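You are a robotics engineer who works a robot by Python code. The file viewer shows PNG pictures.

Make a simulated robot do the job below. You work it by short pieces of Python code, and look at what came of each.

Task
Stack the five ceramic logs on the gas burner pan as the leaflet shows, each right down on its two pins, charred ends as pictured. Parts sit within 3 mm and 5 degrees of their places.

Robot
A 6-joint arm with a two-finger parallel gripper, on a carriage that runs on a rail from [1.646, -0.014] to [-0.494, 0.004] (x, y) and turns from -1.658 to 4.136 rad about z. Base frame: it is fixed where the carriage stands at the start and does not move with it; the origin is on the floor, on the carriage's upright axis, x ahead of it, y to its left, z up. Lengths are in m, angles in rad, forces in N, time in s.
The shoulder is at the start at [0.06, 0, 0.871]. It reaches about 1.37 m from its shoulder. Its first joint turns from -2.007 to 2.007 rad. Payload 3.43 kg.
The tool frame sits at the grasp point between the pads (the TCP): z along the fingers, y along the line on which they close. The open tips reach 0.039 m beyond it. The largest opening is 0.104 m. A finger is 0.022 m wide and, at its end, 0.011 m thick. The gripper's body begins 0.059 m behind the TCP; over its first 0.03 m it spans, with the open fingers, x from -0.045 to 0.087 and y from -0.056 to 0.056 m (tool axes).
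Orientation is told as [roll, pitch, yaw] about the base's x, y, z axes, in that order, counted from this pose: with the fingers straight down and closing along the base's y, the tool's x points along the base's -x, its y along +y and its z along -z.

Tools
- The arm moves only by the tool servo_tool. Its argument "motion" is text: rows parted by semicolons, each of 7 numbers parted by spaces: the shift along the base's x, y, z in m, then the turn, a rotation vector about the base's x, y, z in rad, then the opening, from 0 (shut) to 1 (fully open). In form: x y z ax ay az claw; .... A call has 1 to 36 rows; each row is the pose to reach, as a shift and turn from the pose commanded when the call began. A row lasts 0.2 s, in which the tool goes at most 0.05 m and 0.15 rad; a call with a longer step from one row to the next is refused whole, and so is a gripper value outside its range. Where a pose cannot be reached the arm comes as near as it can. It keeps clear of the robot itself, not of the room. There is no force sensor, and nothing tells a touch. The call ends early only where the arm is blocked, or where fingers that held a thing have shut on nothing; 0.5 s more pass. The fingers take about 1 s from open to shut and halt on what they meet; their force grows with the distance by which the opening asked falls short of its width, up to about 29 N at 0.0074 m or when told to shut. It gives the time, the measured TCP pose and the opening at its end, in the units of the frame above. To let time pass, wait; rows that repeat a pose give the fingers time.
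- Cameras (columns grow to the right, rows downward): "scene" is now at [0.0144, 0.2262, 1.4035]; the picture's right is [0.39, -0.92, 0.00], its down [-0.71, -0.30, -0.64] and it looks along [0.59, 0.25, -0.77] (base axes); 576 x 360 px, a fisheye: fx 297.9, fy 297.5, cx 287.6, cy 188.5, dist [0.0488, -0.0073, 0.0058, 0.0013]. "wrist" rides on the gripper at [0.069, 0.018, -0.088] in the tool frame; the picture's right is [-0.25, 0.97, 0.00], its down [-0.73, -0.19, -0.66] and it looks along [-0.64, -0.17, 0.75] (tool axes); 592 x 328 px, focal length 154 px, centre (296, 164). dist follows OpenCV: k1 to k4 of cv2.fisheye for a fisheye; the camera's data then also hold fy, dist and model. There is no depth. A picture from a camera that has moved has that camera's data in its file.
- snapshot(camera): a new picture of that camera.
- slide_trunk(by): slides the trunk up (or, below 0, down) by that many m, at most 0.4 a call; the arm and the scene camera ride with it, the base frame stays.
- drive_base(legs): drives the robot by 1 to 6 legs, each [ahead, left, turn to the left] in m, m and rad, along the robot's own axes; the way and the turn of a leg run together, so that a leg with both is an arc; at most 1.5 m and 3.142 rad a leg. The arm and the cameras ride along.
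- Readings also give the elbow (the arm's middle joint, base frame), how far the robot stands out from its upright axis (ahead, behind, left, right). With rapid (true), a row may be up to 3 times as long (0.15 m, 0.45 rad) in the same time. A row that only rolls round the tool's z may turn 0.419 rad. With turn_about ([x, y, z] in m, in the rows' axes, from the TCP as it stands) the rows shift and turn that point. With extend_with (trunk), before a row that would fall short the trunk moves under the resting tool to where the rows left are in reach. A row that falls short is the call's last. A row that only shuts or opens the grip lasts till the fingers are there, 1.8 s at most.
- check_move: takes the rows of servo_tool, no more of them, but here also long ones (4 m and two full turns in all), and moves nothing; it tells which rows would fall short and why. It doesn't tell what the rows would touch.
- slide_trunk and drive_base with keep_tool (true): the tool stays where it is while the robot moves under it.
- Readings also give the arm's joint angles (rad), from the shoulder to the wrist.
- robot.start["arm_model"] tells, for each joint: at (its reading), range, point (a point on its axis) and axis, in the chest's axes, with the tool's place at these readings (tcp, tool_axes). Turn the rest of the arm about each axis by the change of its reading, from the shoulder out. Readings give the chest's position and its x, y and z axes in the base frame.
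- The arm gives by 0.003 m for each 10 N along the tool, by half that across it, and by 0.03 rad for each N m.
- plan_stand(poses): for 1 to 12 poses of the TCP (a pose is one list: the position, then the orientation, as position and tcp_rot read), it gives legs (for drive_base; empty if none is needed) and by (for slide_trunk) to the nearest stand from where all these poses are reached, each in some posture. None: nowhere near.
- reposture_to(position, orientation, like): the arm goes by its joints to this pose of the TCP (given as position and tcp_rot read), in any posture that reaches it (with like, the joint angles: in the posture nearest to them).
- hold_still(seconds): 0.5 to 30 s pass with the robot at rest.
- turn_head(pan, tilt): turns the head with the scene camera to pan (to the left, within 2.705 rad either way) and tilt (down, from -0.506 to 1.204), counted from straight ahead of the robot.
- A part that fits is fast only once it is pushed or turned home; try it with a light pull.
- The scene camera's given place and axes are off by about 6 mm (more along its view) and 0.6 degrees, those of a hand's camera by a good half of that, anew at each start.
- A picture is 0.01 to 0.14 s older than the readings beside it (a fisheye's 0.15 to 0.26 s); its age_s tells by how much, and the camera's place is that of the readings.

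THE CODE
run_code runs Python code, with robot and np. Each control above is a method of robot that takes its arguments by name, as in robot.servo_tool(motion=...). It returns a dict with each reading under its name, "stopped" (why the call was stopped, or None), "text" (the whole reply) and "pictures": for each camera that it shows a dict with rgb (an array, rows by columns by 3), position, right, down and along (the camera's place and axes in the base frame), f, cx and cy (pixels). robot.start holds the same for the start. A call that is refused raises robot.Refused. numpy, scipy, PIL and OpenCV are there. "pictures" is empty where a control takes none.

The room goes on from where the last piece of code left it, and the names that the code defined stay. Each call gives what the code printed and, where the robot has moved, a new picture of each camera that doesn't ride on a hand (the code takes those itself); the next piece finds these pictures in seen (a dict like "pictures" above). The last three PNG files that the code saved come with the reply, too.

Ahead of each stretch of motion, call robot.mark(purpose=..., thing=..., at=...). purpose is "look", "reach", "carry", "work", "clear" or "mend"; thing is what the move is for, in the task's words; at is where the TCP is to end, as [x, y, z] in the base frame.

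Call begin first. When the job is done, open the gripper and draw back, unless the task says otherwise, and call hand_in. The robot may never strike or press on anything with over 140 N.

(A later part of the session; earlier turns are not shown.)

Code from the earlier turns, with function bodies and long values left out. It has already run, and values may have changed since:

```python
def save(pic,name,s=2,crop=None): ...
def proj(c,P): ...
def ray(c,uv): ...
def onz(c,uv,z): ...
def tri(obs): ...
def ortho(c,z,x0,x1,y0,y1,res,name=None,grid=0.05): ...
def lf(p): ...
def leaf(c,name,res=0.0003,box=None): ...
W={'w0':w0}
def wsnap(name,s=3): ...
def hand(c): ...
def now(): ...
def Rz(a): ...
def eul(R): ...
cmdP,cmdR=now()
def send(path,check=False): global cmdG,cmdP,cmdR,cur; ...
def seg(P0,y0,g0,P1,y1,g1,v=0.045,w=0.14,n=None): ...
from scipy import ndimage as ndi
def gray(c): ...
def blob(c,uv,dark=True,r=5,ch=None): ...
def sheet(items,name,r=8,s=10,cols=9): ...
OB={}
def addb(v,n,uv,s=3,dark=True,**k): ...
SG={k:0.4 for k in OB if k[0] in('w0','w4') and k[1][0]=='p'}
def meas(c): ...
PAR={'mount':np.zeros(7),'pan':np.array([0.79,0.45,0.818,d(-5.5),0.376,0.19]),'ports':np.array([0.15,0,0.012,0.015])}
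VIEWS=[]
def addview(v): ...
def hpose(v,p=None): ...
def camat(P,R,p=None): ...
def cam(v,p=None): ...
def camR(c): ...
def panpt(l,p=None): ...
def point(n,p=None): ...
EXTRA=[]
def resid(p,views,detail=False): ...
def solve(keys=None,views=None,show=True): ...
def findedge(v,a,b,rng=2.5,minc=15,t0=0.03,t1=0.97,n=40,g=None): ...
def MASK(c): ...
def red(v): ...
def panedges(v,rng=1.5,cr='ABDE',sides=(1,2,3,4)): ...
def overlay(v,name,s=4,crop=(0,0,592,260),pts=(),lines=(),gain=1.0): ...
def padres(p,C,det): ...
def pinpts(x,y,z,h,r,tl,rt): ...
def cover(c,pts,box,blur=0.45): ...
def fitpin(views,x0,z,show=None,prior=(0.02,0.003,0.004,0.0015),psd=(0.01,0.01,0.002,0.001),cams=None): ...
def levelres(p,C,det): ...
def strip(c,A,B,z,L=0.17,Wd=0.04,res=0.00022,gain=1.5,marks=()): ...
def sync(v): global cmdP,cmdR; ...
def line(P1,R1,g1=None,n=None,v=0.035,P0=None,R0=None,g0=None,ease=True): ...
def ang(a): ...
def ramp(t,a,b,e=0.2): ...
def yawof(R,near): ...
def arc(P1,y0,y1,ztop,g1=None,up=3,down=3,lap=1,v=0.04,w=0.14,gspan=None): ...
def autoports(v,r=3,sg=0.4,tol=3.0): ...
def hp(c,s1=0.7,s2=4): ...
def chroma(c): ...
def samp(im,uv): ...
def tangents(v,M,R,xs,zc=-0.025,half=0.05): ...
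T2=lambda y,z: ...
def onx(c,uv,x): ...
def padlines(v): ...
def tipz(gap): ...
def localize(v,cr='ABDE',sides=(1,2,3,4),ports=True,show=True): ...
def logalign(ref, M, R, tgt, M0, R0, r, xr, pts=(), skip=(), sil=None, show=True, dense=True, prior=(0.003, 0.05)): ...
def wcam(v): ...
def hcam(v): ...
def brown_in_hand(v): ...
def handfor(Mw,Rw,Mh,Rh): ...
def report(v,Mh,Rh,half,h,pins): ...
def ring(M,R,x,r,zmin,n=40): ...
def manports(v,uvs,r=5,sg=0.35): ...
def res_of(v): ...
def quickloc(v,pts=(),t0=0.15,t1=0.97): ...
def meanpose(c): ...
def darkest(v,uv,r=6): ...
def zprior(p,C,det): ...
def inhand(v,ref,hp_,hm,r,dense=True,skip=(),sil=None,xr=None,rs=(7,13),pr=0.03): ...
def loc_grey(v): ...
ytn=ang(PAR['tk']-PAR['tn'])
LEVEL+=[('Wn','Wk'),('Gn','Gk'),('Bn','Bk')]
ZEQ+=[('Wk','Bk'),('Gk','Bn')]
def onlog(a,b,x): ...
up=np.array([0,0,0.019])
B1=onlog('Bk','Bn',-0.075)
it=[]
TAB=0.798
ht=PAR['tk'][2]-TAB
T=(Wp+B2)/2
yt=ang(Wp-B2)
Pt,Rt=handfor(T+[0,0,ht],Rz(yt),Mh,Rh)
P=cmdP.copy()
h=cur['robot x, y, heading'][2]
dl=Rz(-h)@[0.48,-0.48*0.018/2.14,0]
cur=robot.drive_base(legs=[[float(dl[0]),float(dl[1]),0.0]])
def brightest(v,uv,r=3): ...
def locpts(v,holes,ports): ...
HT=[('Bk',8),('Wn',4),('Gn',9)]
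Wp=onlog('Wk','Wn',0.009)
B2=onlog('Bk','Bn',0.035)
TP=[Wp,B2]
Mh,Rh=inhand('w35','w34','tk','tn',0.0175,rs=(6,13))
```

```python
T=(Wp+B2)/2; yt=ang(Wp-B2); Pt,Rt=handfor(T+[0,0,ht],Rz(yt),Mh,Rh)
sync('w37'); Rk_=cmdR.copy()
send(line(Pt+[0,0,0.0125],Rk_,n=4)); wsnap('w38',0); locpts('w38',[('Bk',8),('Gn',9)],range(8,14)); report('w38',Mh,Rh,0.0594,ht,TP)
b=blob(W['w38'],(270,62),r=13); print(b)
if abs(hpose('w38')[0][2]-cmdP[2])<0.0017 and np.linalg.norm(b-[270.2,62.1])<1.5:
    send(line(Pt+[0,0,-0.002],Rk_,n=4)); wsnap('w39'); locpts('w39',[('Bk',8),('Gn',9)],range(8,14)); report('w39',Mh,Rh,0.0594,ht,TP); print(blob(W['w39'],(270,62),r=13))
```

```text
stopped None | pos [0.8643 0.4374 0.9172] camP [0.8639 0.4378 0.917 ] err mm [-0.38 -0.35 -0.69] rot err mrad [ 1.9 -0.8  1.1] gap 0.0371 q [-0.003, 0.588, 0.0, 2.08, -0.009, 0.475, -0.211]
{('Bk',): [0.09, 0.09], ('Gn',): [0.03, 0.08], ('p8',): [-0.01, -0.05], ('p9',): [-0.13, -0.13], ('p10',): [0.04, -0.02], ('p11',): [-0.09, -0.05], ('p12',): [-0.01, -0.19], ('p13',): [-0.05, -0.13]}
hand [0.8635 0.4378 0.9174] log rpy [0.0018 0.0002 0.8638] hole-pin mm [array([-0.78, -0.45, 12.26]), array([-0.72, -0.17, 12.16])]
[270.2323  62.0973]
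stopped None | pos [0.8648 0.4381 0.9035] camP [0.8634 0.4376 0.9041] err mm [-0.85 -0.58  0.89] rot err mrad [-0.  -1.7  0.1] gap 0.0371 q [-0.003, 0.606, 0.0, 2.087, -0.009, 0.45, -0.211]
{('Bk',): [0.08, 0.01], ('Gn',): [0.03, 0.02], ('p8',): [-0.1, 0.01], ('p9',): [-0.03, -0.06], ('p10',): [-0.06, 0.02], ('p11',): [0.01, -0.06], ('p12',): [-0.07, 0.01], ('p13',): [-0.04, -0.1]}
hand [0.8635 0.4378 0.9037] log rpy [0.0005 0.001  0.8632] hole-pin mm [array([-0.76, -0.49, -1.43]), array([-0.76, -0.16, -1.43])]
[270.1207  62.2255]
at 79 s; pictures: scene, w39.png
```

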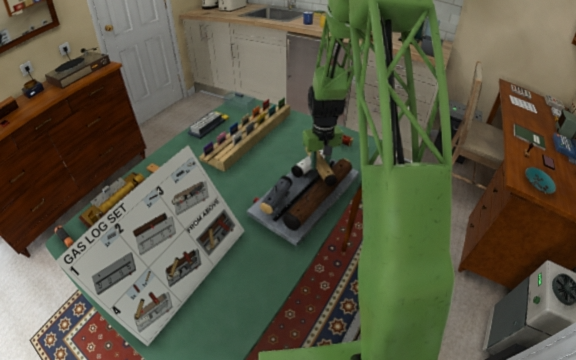

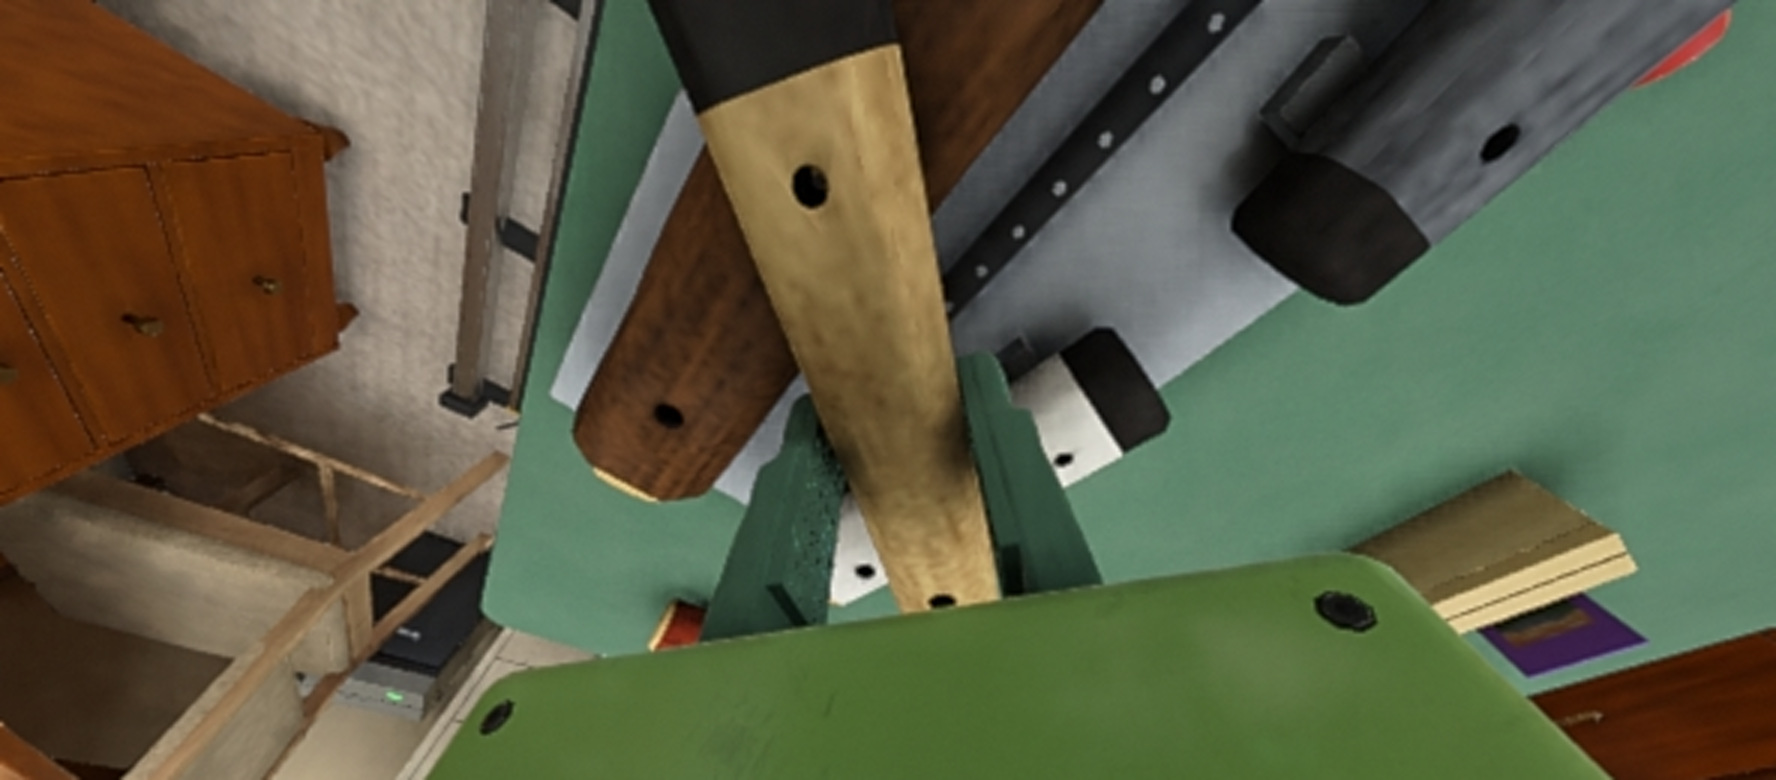

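```python
robot.mark(purpose='clear',thing='tan top log',at=[0.864,0.438,0.965])
P=cmdP.copy()
send([(P,cmdR,0.5)]+line(P+[0,0,0.062],cmdR,0.5,P0=P,g0=0.5,n=3,ease=False))
wsnap('w40')
Mr=(PAR['rk']+PAR['rn'])/2; yr=ang(PAR['rn']-PAR['rk'])
robot.mark(purpose='reach',thing='red top log',at=[round(Mr[0],4),round(Mr[1],4),0.831])
send(arc([Mr[0],Mr[1],0.895],yt,yr,0.96,g1=0.52,up=0,down=4,lap=3,v=0.04)); wsnap('w41')
```

```text
stopped None | pos [0.8631 0.4374 0.9641] camP [0.8633 0.4376 0.9649] err mm [-0.93 -0.56 -0.3 ] rot err mrad [ 0.1 -0.1 -1.4] gap 0.0519 q [-0.003, 0.527, 0.0, 2.054, -0.007, 0.562, -0.213]
stopped None | pos [1.1277 0.5025 0.8957] camP [1.1279 0.5031 0.8951] err mm [-0.25 -1.48  0.12] rot err mrad [7.  3.6 4.5] gap 0.0519 q [0.115, 0.866, 0.0, 1.442, 0.01, 0.834, -1.047]
at 83 s; pictures: scene, w40.png, w41.png
```

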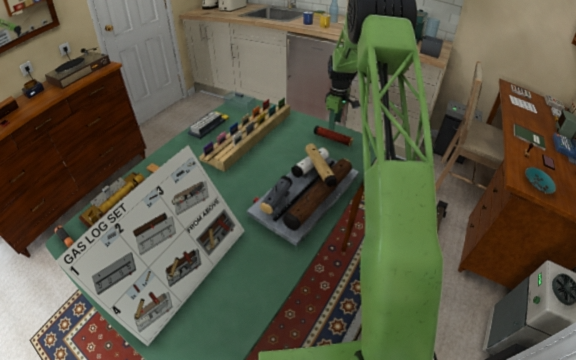

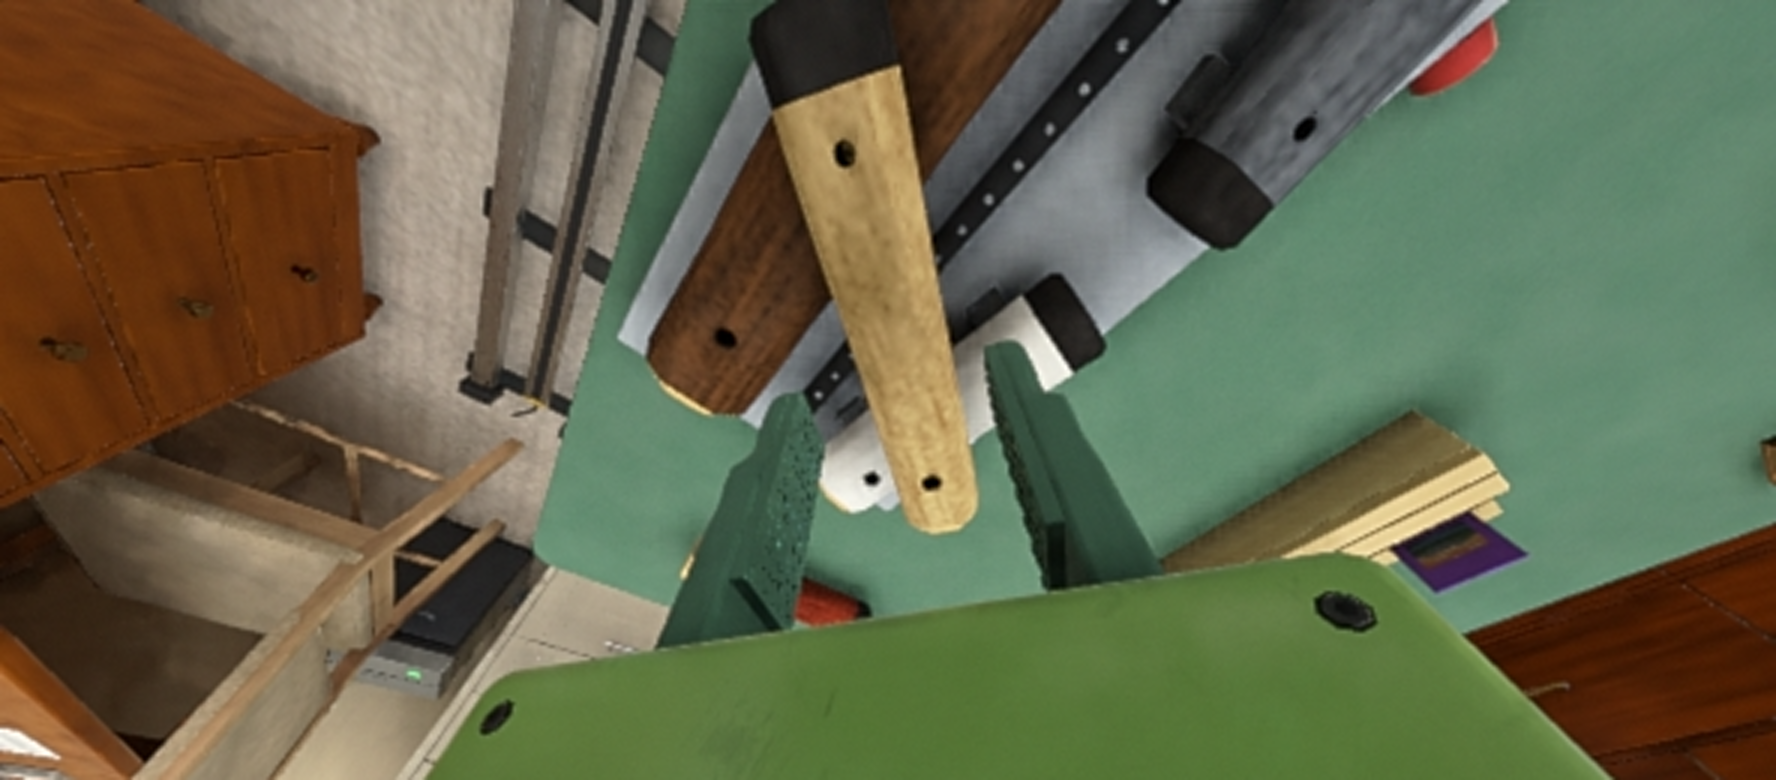

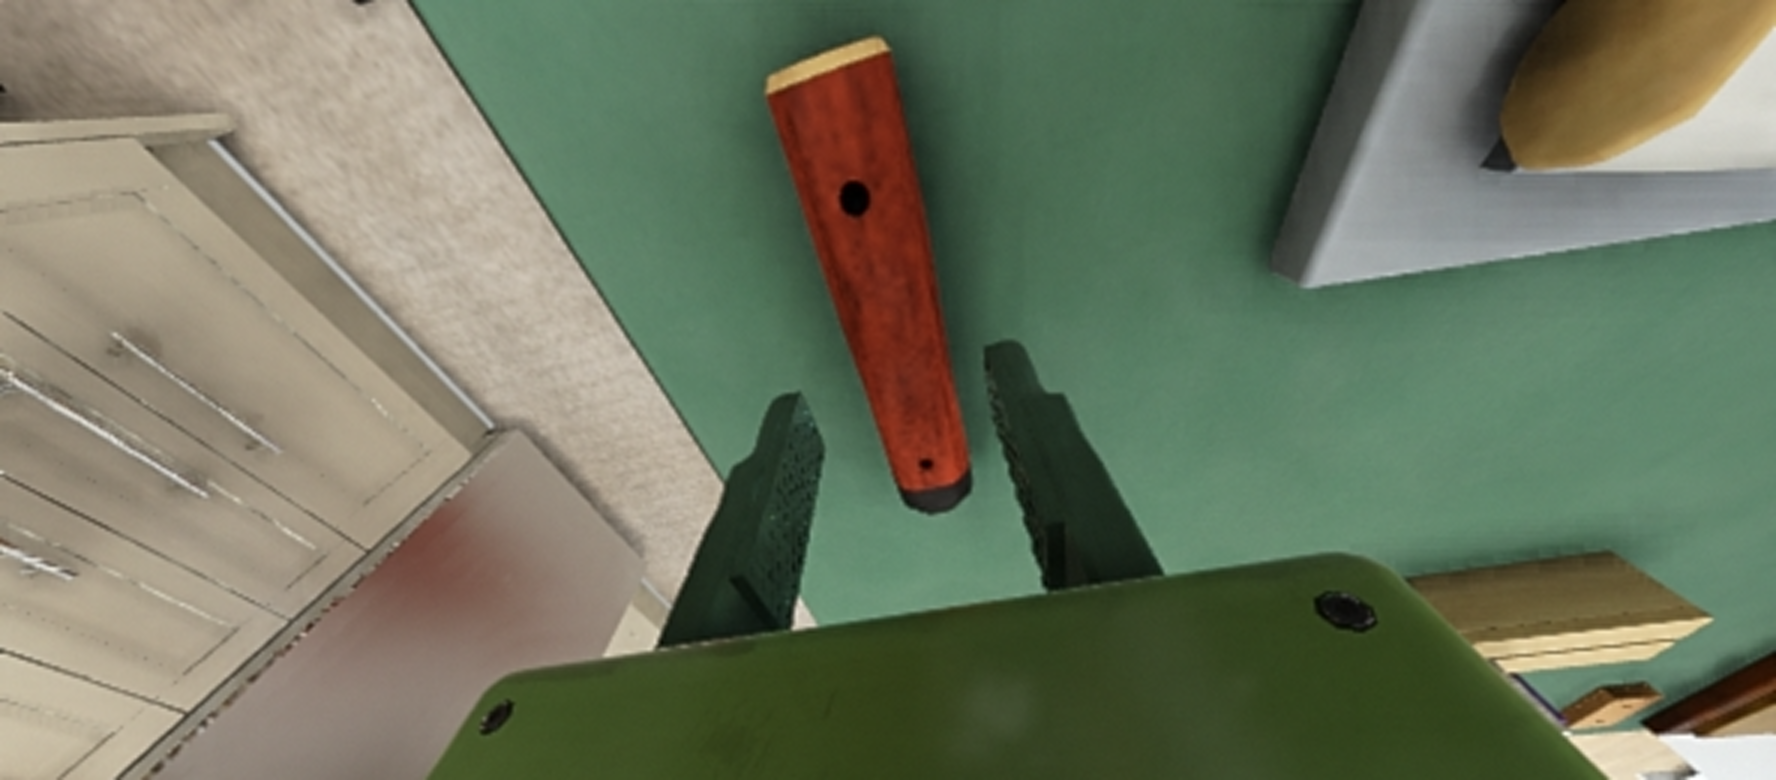

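```python
addview('w41'); addb('w41','rk',(854,198),r=10,ch=0); addb('w41','rn',(926,464),r=5,ch=0)
solve(['v_w41'],['w41'],show=False); panedges('w41',rng=1.5,cr='',sides=(1,2)); solve(['v_w41','rk','rn'],['w0','w1','w2','w18','w19','w41']); res_of('w41')
Mr=(PAR['rk']+PAR['rn'])/2; yr=ang(PAR['rn']-PAR['rk'])
sync('w41')
send(line(np.r_[Mr[:2],0.831],Rz(yr),0.49,n=4)); wsnap('w42',0)
send([(cmdP,cmdR,0.0)]); wsnap('w43')
```

```text
rms 0.4553133295281625
v_w41 [-0.15 -0.47  0.44 -0.68  0.83 -0.04] +- [0.19 0.2  0.28 1.48 1.4  0.9 ]
rk [1127.74  454.19  831.57] +- [0.16 0.15 0.18]
rn [1128.16  554.79  831.56] +- [0.28 0.28 0.27]
{('rk',): [-0.03, 0.06], ('rn',): [-0.13, -0.11], ('C1', 'C2'): [0.03, 0.12, 12.0], ('C2', 'C3'): [0.01, 0.09, 14.0]}
stopped None | pos [1.1281 0.5048 0.8296] camP [1.1274 0.5056 0.8304] err mm [-0.51  1.16 -0.57] rot err mrad [ 1.1 -2.7  1.3] gap 0.0519 q [0.11, 0.929, 0.0, 1.461, -0.002, 0.75, -1.033]
stopped None | pos [1.128  0.5044 0.8296] camP [1.1273 0.5053 0.8303] err mm [-0.62  0.82 -0.7 ] rot err mrad [ 0.8 -2.4  1.1] gap 0.0372 q [0.11, 0.929, 0.0, 1.461, -0.002, 0.75, -1.033]
at 86 s; pictures: scene, w43.png
```

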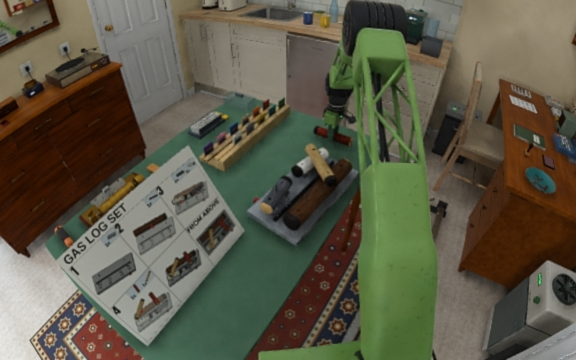

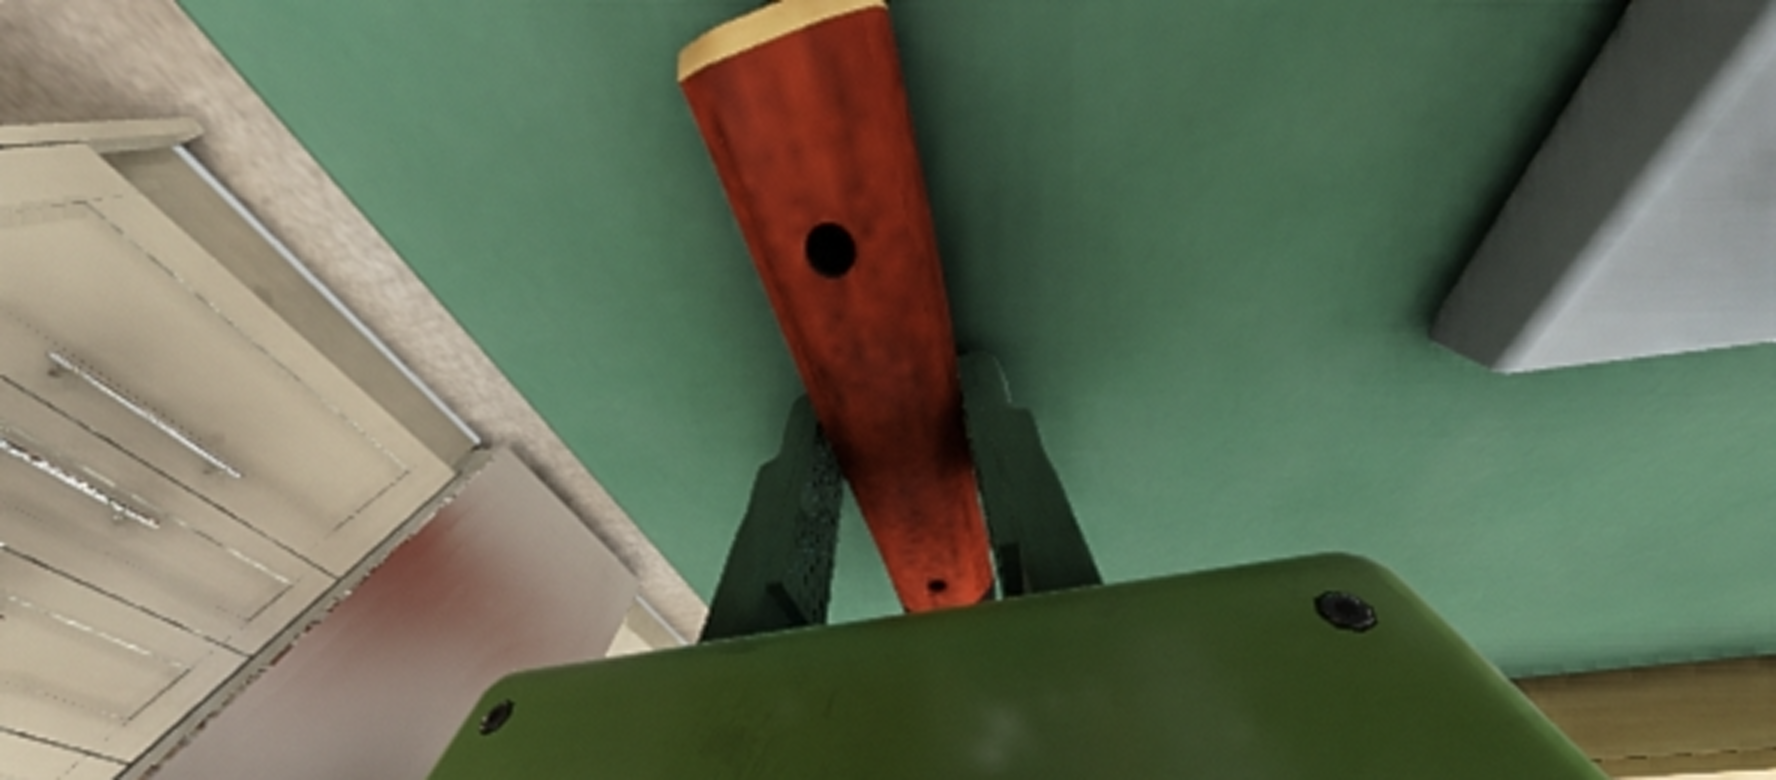

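```python
addview('w42')
for n,r_ in [('rk',14),('rn',5)]: addb('w42',n,darkest('w42',proj(cam('w42'),PAR[n])[0],3),s=1,r=r_,ch=0)
solve(['v_w42'],['w42'],show=False); panedges('w42',rng=1.5,cr='',sides=(2,))
locpts('w40',[('Bk',7),('Gn',8),('Wk',4)],range(8,14))
solve(['v_w41','v_w42','rk','rn'],['w0','w1','w2','w18','w19','w41','w42'],show=False); res_of('w42')
Mh,Rh=inhand('w43','w42','rn','rk',0.0175,rs=(5,14)); print(Mh*1000,eul(Rh)*1000)
B1=onlog('Bk','Bn',-0.075); Gp=PAR['Gp']-up; RPn=[B1,Gp]; hr=np.linalg.norm(PAR['rk']-PAR['rn'])/2; print(2*hr,np.linalg.norm(B1-Gp))
T=(B1+Gp)/2; yt=ang(B1-Gp); Pt,Rt=handfor(T+[0,0,ht],Rz(yt),Mh,Rh); print(Pt,eul(Rt))
robot.mark(purpose='carry',thing='red top log',at=Pt.round(4).tolist())
sync('w42')
path=arc(Pt+[0,0,0.028],yr,yawof(Rt,-1.4),0.962,up=6,down=4,lap=3,w=0.135); print(len(path))
send(path); wsnap('w44')
```

```text
{('Bk',): [-0.01, 0.09], ('Gn',): [0.01, -0.0], ('Wk',): [0.12, 0.11], ('p8',): [-0.16, 0.02], ('p9',): [-0.03, -0.11], ('p10',): [-0.14, -0.03], ('p11',): [0.0, -0.13], ('p12',): [-0.05, -0.05], ('p13',): [0.02, -0.11]}
{('rk',): [0.03, -0.02], ('rn',): [-0.03, -0.0], ('C2', 'C3'): [-0.01, 0.05, 5.0]}
dx [ 0.46 -0.   -0.17] mm [-11.2   4.2  -1.7] mrad; sd [0.06 0.07 0.17 6.11 4.34 1.51] tex corr 0.99 sil 22 0.15 pts [-0.15 -0.34  0.01  0.07  0.  ]
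[-0.268  -0.0038  1.3436] [-8.8476  5.0655 -1.5648]
0.10057931911742117 0.10022647380650816
[0.7085 0.4535 0.9053] [ 0.0088 -0.0051 -1.4231]
31
stopped None | pos [0.7092 0.4551 0.933 ] camP [0.7092 0.4528 0.9317] err mm [ 0.71 -0.68 -1.54] rot err mrad [1.1 3.1 0.8] gap 0.0372 q [-0.188, 0.483, 0.0, 2.297, 0.009, 0.36, 2.246]
at 92 s; pictures: scene, w44.png
```

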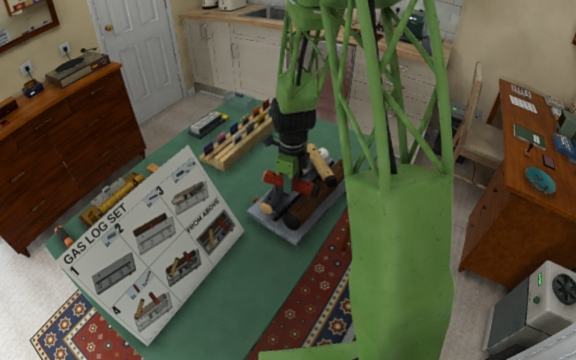

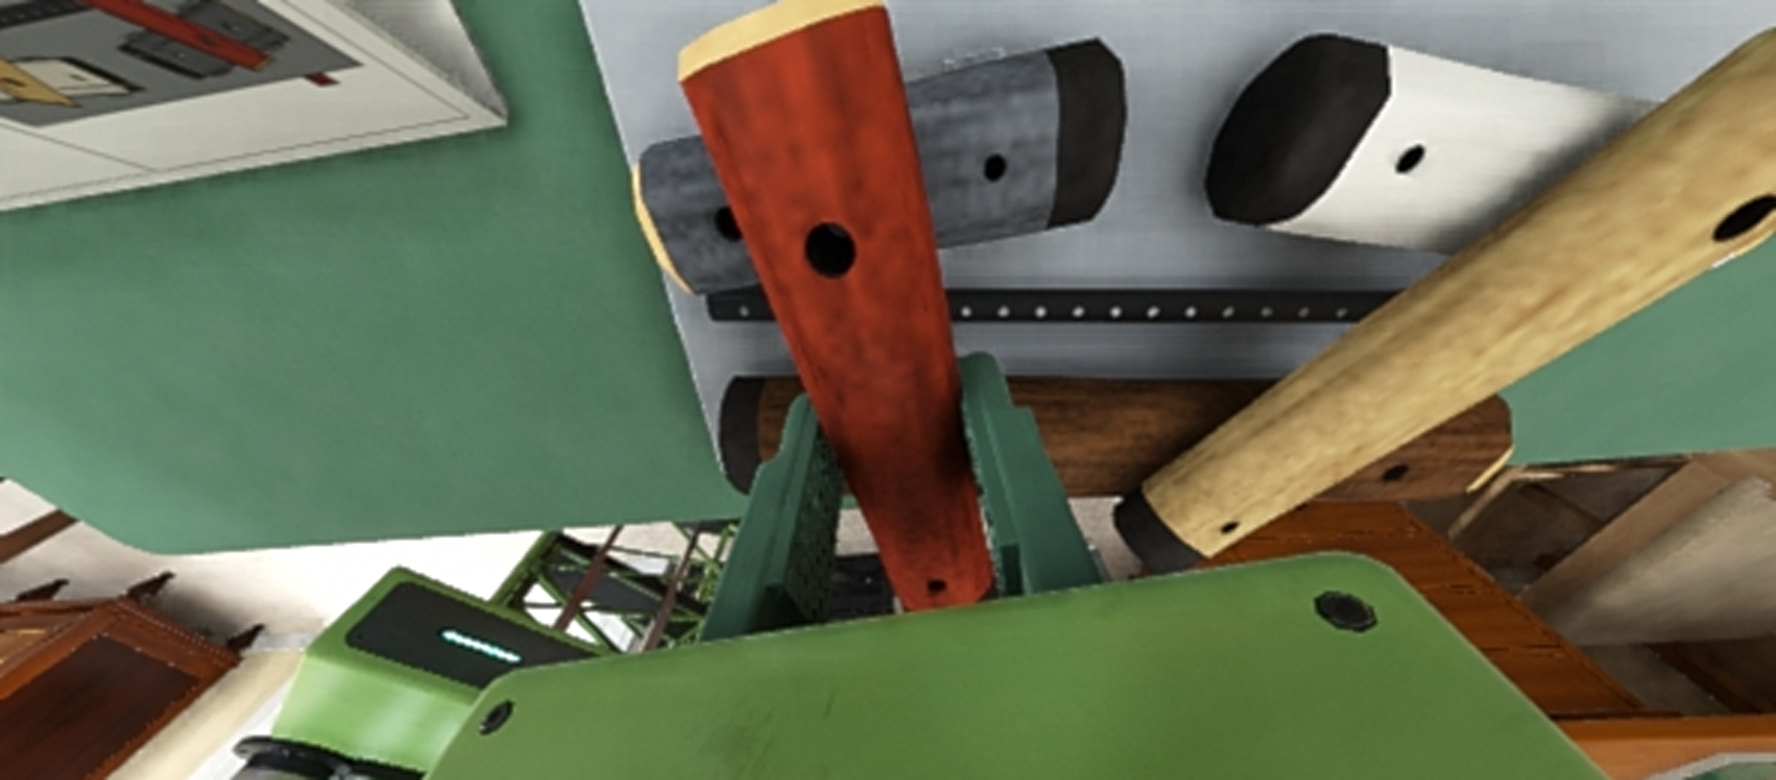

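```python
def loc_red(v):
    locpts(v,[('Gn',9),('Wn',9),('Bk',6)],range(8,14)); findedge(v,'C3','C4',rng=1.5,g=red(v),minc=18,t0=0.03,t1=0.2,n=15); solve(['v_'+v],[v],show=False); res_of(v)
loc_red('w44')
for v in('w43','w44'): print(blob(W[v],(831/3,250/3),r=14,ch=0),blob(W[v],(936/3,585/3),r=5,ch=0))
report('w44',Mh,Rh,hr,ht,RPn)
```

```text
{('Gn',): [0.01, -0.02], ('Wn',): [-0.03, -0.11], ('Bk',): [-0.01, 0.01], ('p8',): [0.01, 0.12], ('p9',): [0.09, 0.12], ('p10',): [-0.01, 0.06], ('p11',): [-0.01, 0.09], ('p12',): [0.07, -0.0], ('p13',): [0.01, 0.05]}
{('Gn',): [-0.05, -0.01], ('Wn',): [0.01, -0.14], ('Bk',): [-0.01, 0.02], ('p8',): [-0.01, 0.13], ('p9',): [0.06, 0.13], ('p10',): [-0.04, 0.07], ('p11',): [-0.05, 0.11], ('p12',): [0.03, 0.02], ('p13',): [-0.04, 0.08], ('C3', 'C4'): [0.02, 0.06, 14.0]}
[276.9817  83.4966] [312.4456 195.3471]
[276.6394  83.5064] [311.9946 195.5164]
hand [0.7093 0.4544 0.9323] log rpy [-0.0106  0.0065 -1.4234] hole-pin mm [array([ 0.56,  0.92, 26.7 ]), array([ 0.39,  1.25, 27.24])]
at 92 s; pictures: none, as the robot has not moved
```

```python
Mh,Rh=inhand('w44','w42','rn','rk',0.0175,rs=(5,14),pr=0.015); print(Mh*1000,eul(Rh)*1000)
assert np.abs(eul(Rh)).max()<0.02
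report('w44',Mh,Rh,hr,ht,RPn)
Pt,Rt=handfor(T+[0,0,ht],Rz(yt),Mh,Rh)
sync('w44'); P1=Pt+[0,0,0.0225]
send(line(P1,Rt,n=2)+line(Pt+[0,0,0.012],Rt,P0=P1,R0=Rt,n=3,ease=False)); wsnap('w45',0); loc_red('w45'); report('w45',Mh,Rh,hr,ht,RPn)
b=blob(W['w45'],(277,83.5),r=14,ch=0); print(b)
if abs(hpose('w45')[0][2]-cmdP[2])<0.0017 and np.linalg.norm(b-[276.64,83.5])<1.5:
    send(line(Pt+[0,0,-0.0025],Rt,n=4)); wsnap('w46'); loc_red('w46'); report('w46',Mh,Rh,hr,ht,RPn); print(blob(W['w46'],(277,83.5),r=14,ch=0))
```

```text
dx [ 0.4  -0.22  0.11] mm [-18.7   1.2  -3.3] mrad; sd [0.07 0.07 0.19 6.9  4.15 1.43] tex corr 0.97 sil 22 0.42 pts [ 0.02 -0.16  0.08  0.    0.  ]
[-0.3261 -0.2169  1.6311] [-16.2816   1.9866  -3.1617]
hand [0.7093 0.4544 0.9323] log rpy [-0.018   0.0035 -1.425 ] hole-pin mm [array([ 0.04,  0.8 , 27.15]), array([ 0.02,  1.15, 27.38])]
stopped None | pos [0.7072 0.4524 0.9178] camP [0.7064 0.4517 0.9178] err mm [-2.27 -1.74  0.83] rot err mrad [ 1.8  0.2 -4.2] gap 0.0372 q [-0.195, 0.504, 0.0, 2.314, -0.031, 0.311, 2.295]
{('Gn',): [0.13, -0.13], ('Wn',): [-0.04, -0.08], ('Bk',): [-0.05, 0.03], ('p8',): [-0.01, 0.12], ('p9',): [0.01, -0.03], ('p10',): [-0.06, 0.05], ('p11',): [0.09, 0.1], ('p12',): [0.03, 0.14], ('p13',): [-0.08, 0.18]}
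{('Gn',): [0.13, -0.13], ('Wn',): [-0.04, -0.08], ('Bk',): [-0.05, 0.03], ('p8',): [-0.01, 0.13], ('p9',): [0.01, -0.03], ('p10',): [-0.06, 0.05], ('p11',): [0.09, 0.1], ('p12',): [0.03, 0.14], ('p13',): [-0.08, 0.18], ('C3', 'C4'): [0.0, 0.04, 13.0]}
hand [0.7077 0.4534 0.9177] log rpy [-0.0004  0.0015 -1.4299] hole-pin mm [array([-1.3 , -0.17, 12.65]), array([-0.83,  0.25, 12.68])]
[276.6597  83.4844]
stopped None | pos [0.7083 0.4535 0.9041] camP [0.7066 0.4521 0.9047] err mm [-2.14 -1.32  2.22] rot err mrad [ 0.6  1.1 -6.9] gap 0.0372 q [-0.194, 0.525, 0.0, 2.321, -0.035, 0.283, 2.299]
{('Gn',): [-0.1, 0.01], ('Wn',): [0.17, -0.16], ('Bk',): [-0.75, -0.64], ('p8',): [0.21, 0.35], ('p9',): [0.17, 0.3], ('p10',): [0.17, 0.21], ('p11',): [0.18, 0.2], ('p12',): [0.09, 0.2], ('p13',): [0.06, 0.31]}
{('Gn',): [-0.15, 0.02], ('Wn',): [0.25, -0.2], ('Bk',): [-0.83, -0.67], ('p8',): [0.16, 0.36], ('p9',): [0.11, 0.33], ('p10',): [0.11, 0.24], ('p11',): [0.11, 0.24], ('p12',): [0.01, 0.25], ('p13',): [-0.03, 0.37], ('C3', 'C4'): [0.03, 0.06, 13.0]}
hand [0.7079 0.4535 0.9038] log rpy [-0.002   0.0027 -1.4306] hole-pin mm [array([-1.11, -0.07, -1.26]), array([-0.57,  0.37, -1.11])]
[276.6128  83.5337]
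at 94 s; pictures: scene, w46.png
```

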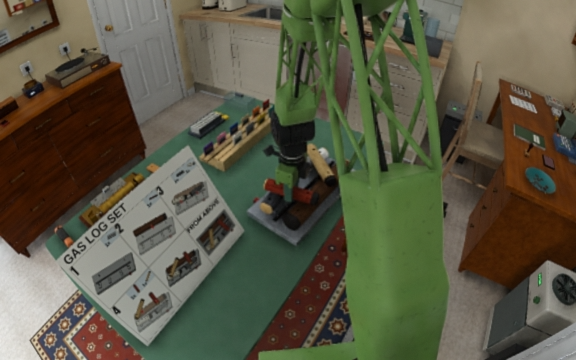

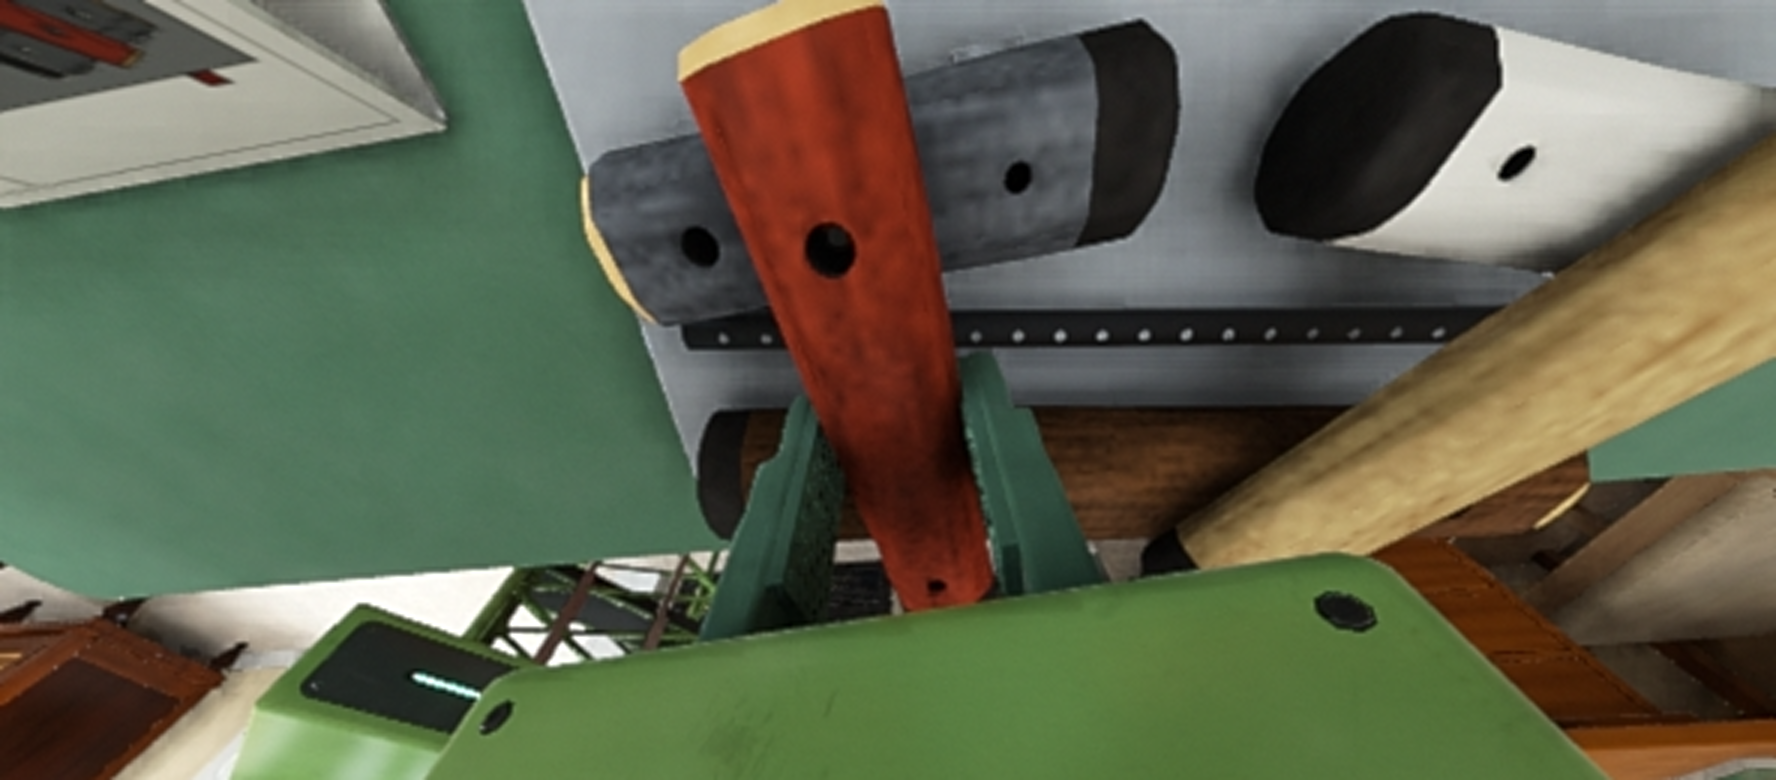

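```python
OB.pop(('w46','Bk'))
robot.mark(purpose='clear',thing='red top log',at=[0.73,0.47,1.08])
P=cmdP.copy()
send([(P,cmdR,0.5)]+line(P+[0,0,0.07],cmdR,0.55,P0=P,g0=0.5,n=3,ease=False)); wsnap('w47',0)
send(line([0.73,0.47,1.08],cmdR,1.0,n=4)); wsnap('w48')
for v in('w47','w48'):
    locpts(v,[('Gn',7),('Wn',7)],range(9,14)); findedge(v,'C3','C4',rng=1.5,g=red(v),minc=18,t0=0.03,t1=0.55,n=20); findedge(v,'C2','C3',rng=1.5,g=red(v),minc=18); solve(['v_'+v],[v]); res_of(v)
save(robot.snapshot(camera='scene')['pictures']['scene'],'sf.png',5,(40,70,400,350))
ortho(cam('w48'),0.89,0.58,1.02,0.31,0.58,0.0003,'o.png');
```

```text
stopped None | pos [0.7088 0.4537 0.973 ] camP [0.709  0.4523 0.9734] err mm [ 0.35 -1.18  0.9 ] rot err mrad [ 2.4  0.7 -6.2] gap 0.0578 q [-0.194, 0.421, 0.0, 2.274, -0.023, 0.433, 2.283]
stopped None | pos [0.7298 0.4692 1.0798] camP [0.7307 0.4685 1.0788] err mm [ 0.68 -1.51 -1.19] rot err mrad [ 3.6  0.5 -6.1] gap 0.1039 q [-0.183, 0.312, 0.0, 2.122, -0.014, 0.691, 2.265]
{('Gn',): [0.09, -0.1], ('Wn',): [-0.09, -0.15], ('p9',): [0.09, 0.25], ('p10',): [-0.01, 0.12], ('p11',): [0.04, 0.22], ('p12',): [-0.16, 0.15], ('p13',): [0.0, 0.1]}
rms 0.6473791892895345
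v_w47 [ 0.02  0.6  -0.11 -0.24  0.21  0.36] +- [0.22 0.21 0.2  1.39 1.24 1.16]
{('Gn',): [0.07, -0.11], ('Wn',): [-0.08, -0.15], ('p9',): [0.08, 0.26], ('p10',): [-0.02, 0.13], ('p11',): [0.03, 0.22], ('p12',): [-0.17, 0.15], ('p13',): [-0.01, 0.1], ('C3', 'C4'): [0.01, 0.07, 20.0]}
{('Gn',): [0.01, -0.05], ('Wn',): [0.01, -0.09], ('p9',): [-0.11, 0.1], ('p10',): [0.1, 0.09], ('p11',): [-0.06, 0.14], ('p12',): [0.12, 0.15], ('p13',): [-0.06, 0.08]}
rms 0.5615045168326919
v_w48 [ 0.17 -0.02 -0.15 -0.91 -0.02 -0.01] +- [0.33 0.33 0.37 1.3  1.22 0.92]
{('Gn',): [-0.03, -0.21], ('Wn',): [0.09, -0.27], ('p9',): [-0.09, -0.02], ('p10',): [0.11, -0.03], ('p11',): [-0.06, 0.03], ('p12',): [0.11, 0.04], ('p13',): [-0.08, -0.03], ('C3', 'C4'): [-0.0, 0.11, 20.0], ('C2', 'C3'): [0.1, 0.13, 37.0]}
at 97 s; pictures: scene, w48.png, sf.png, o.png
```

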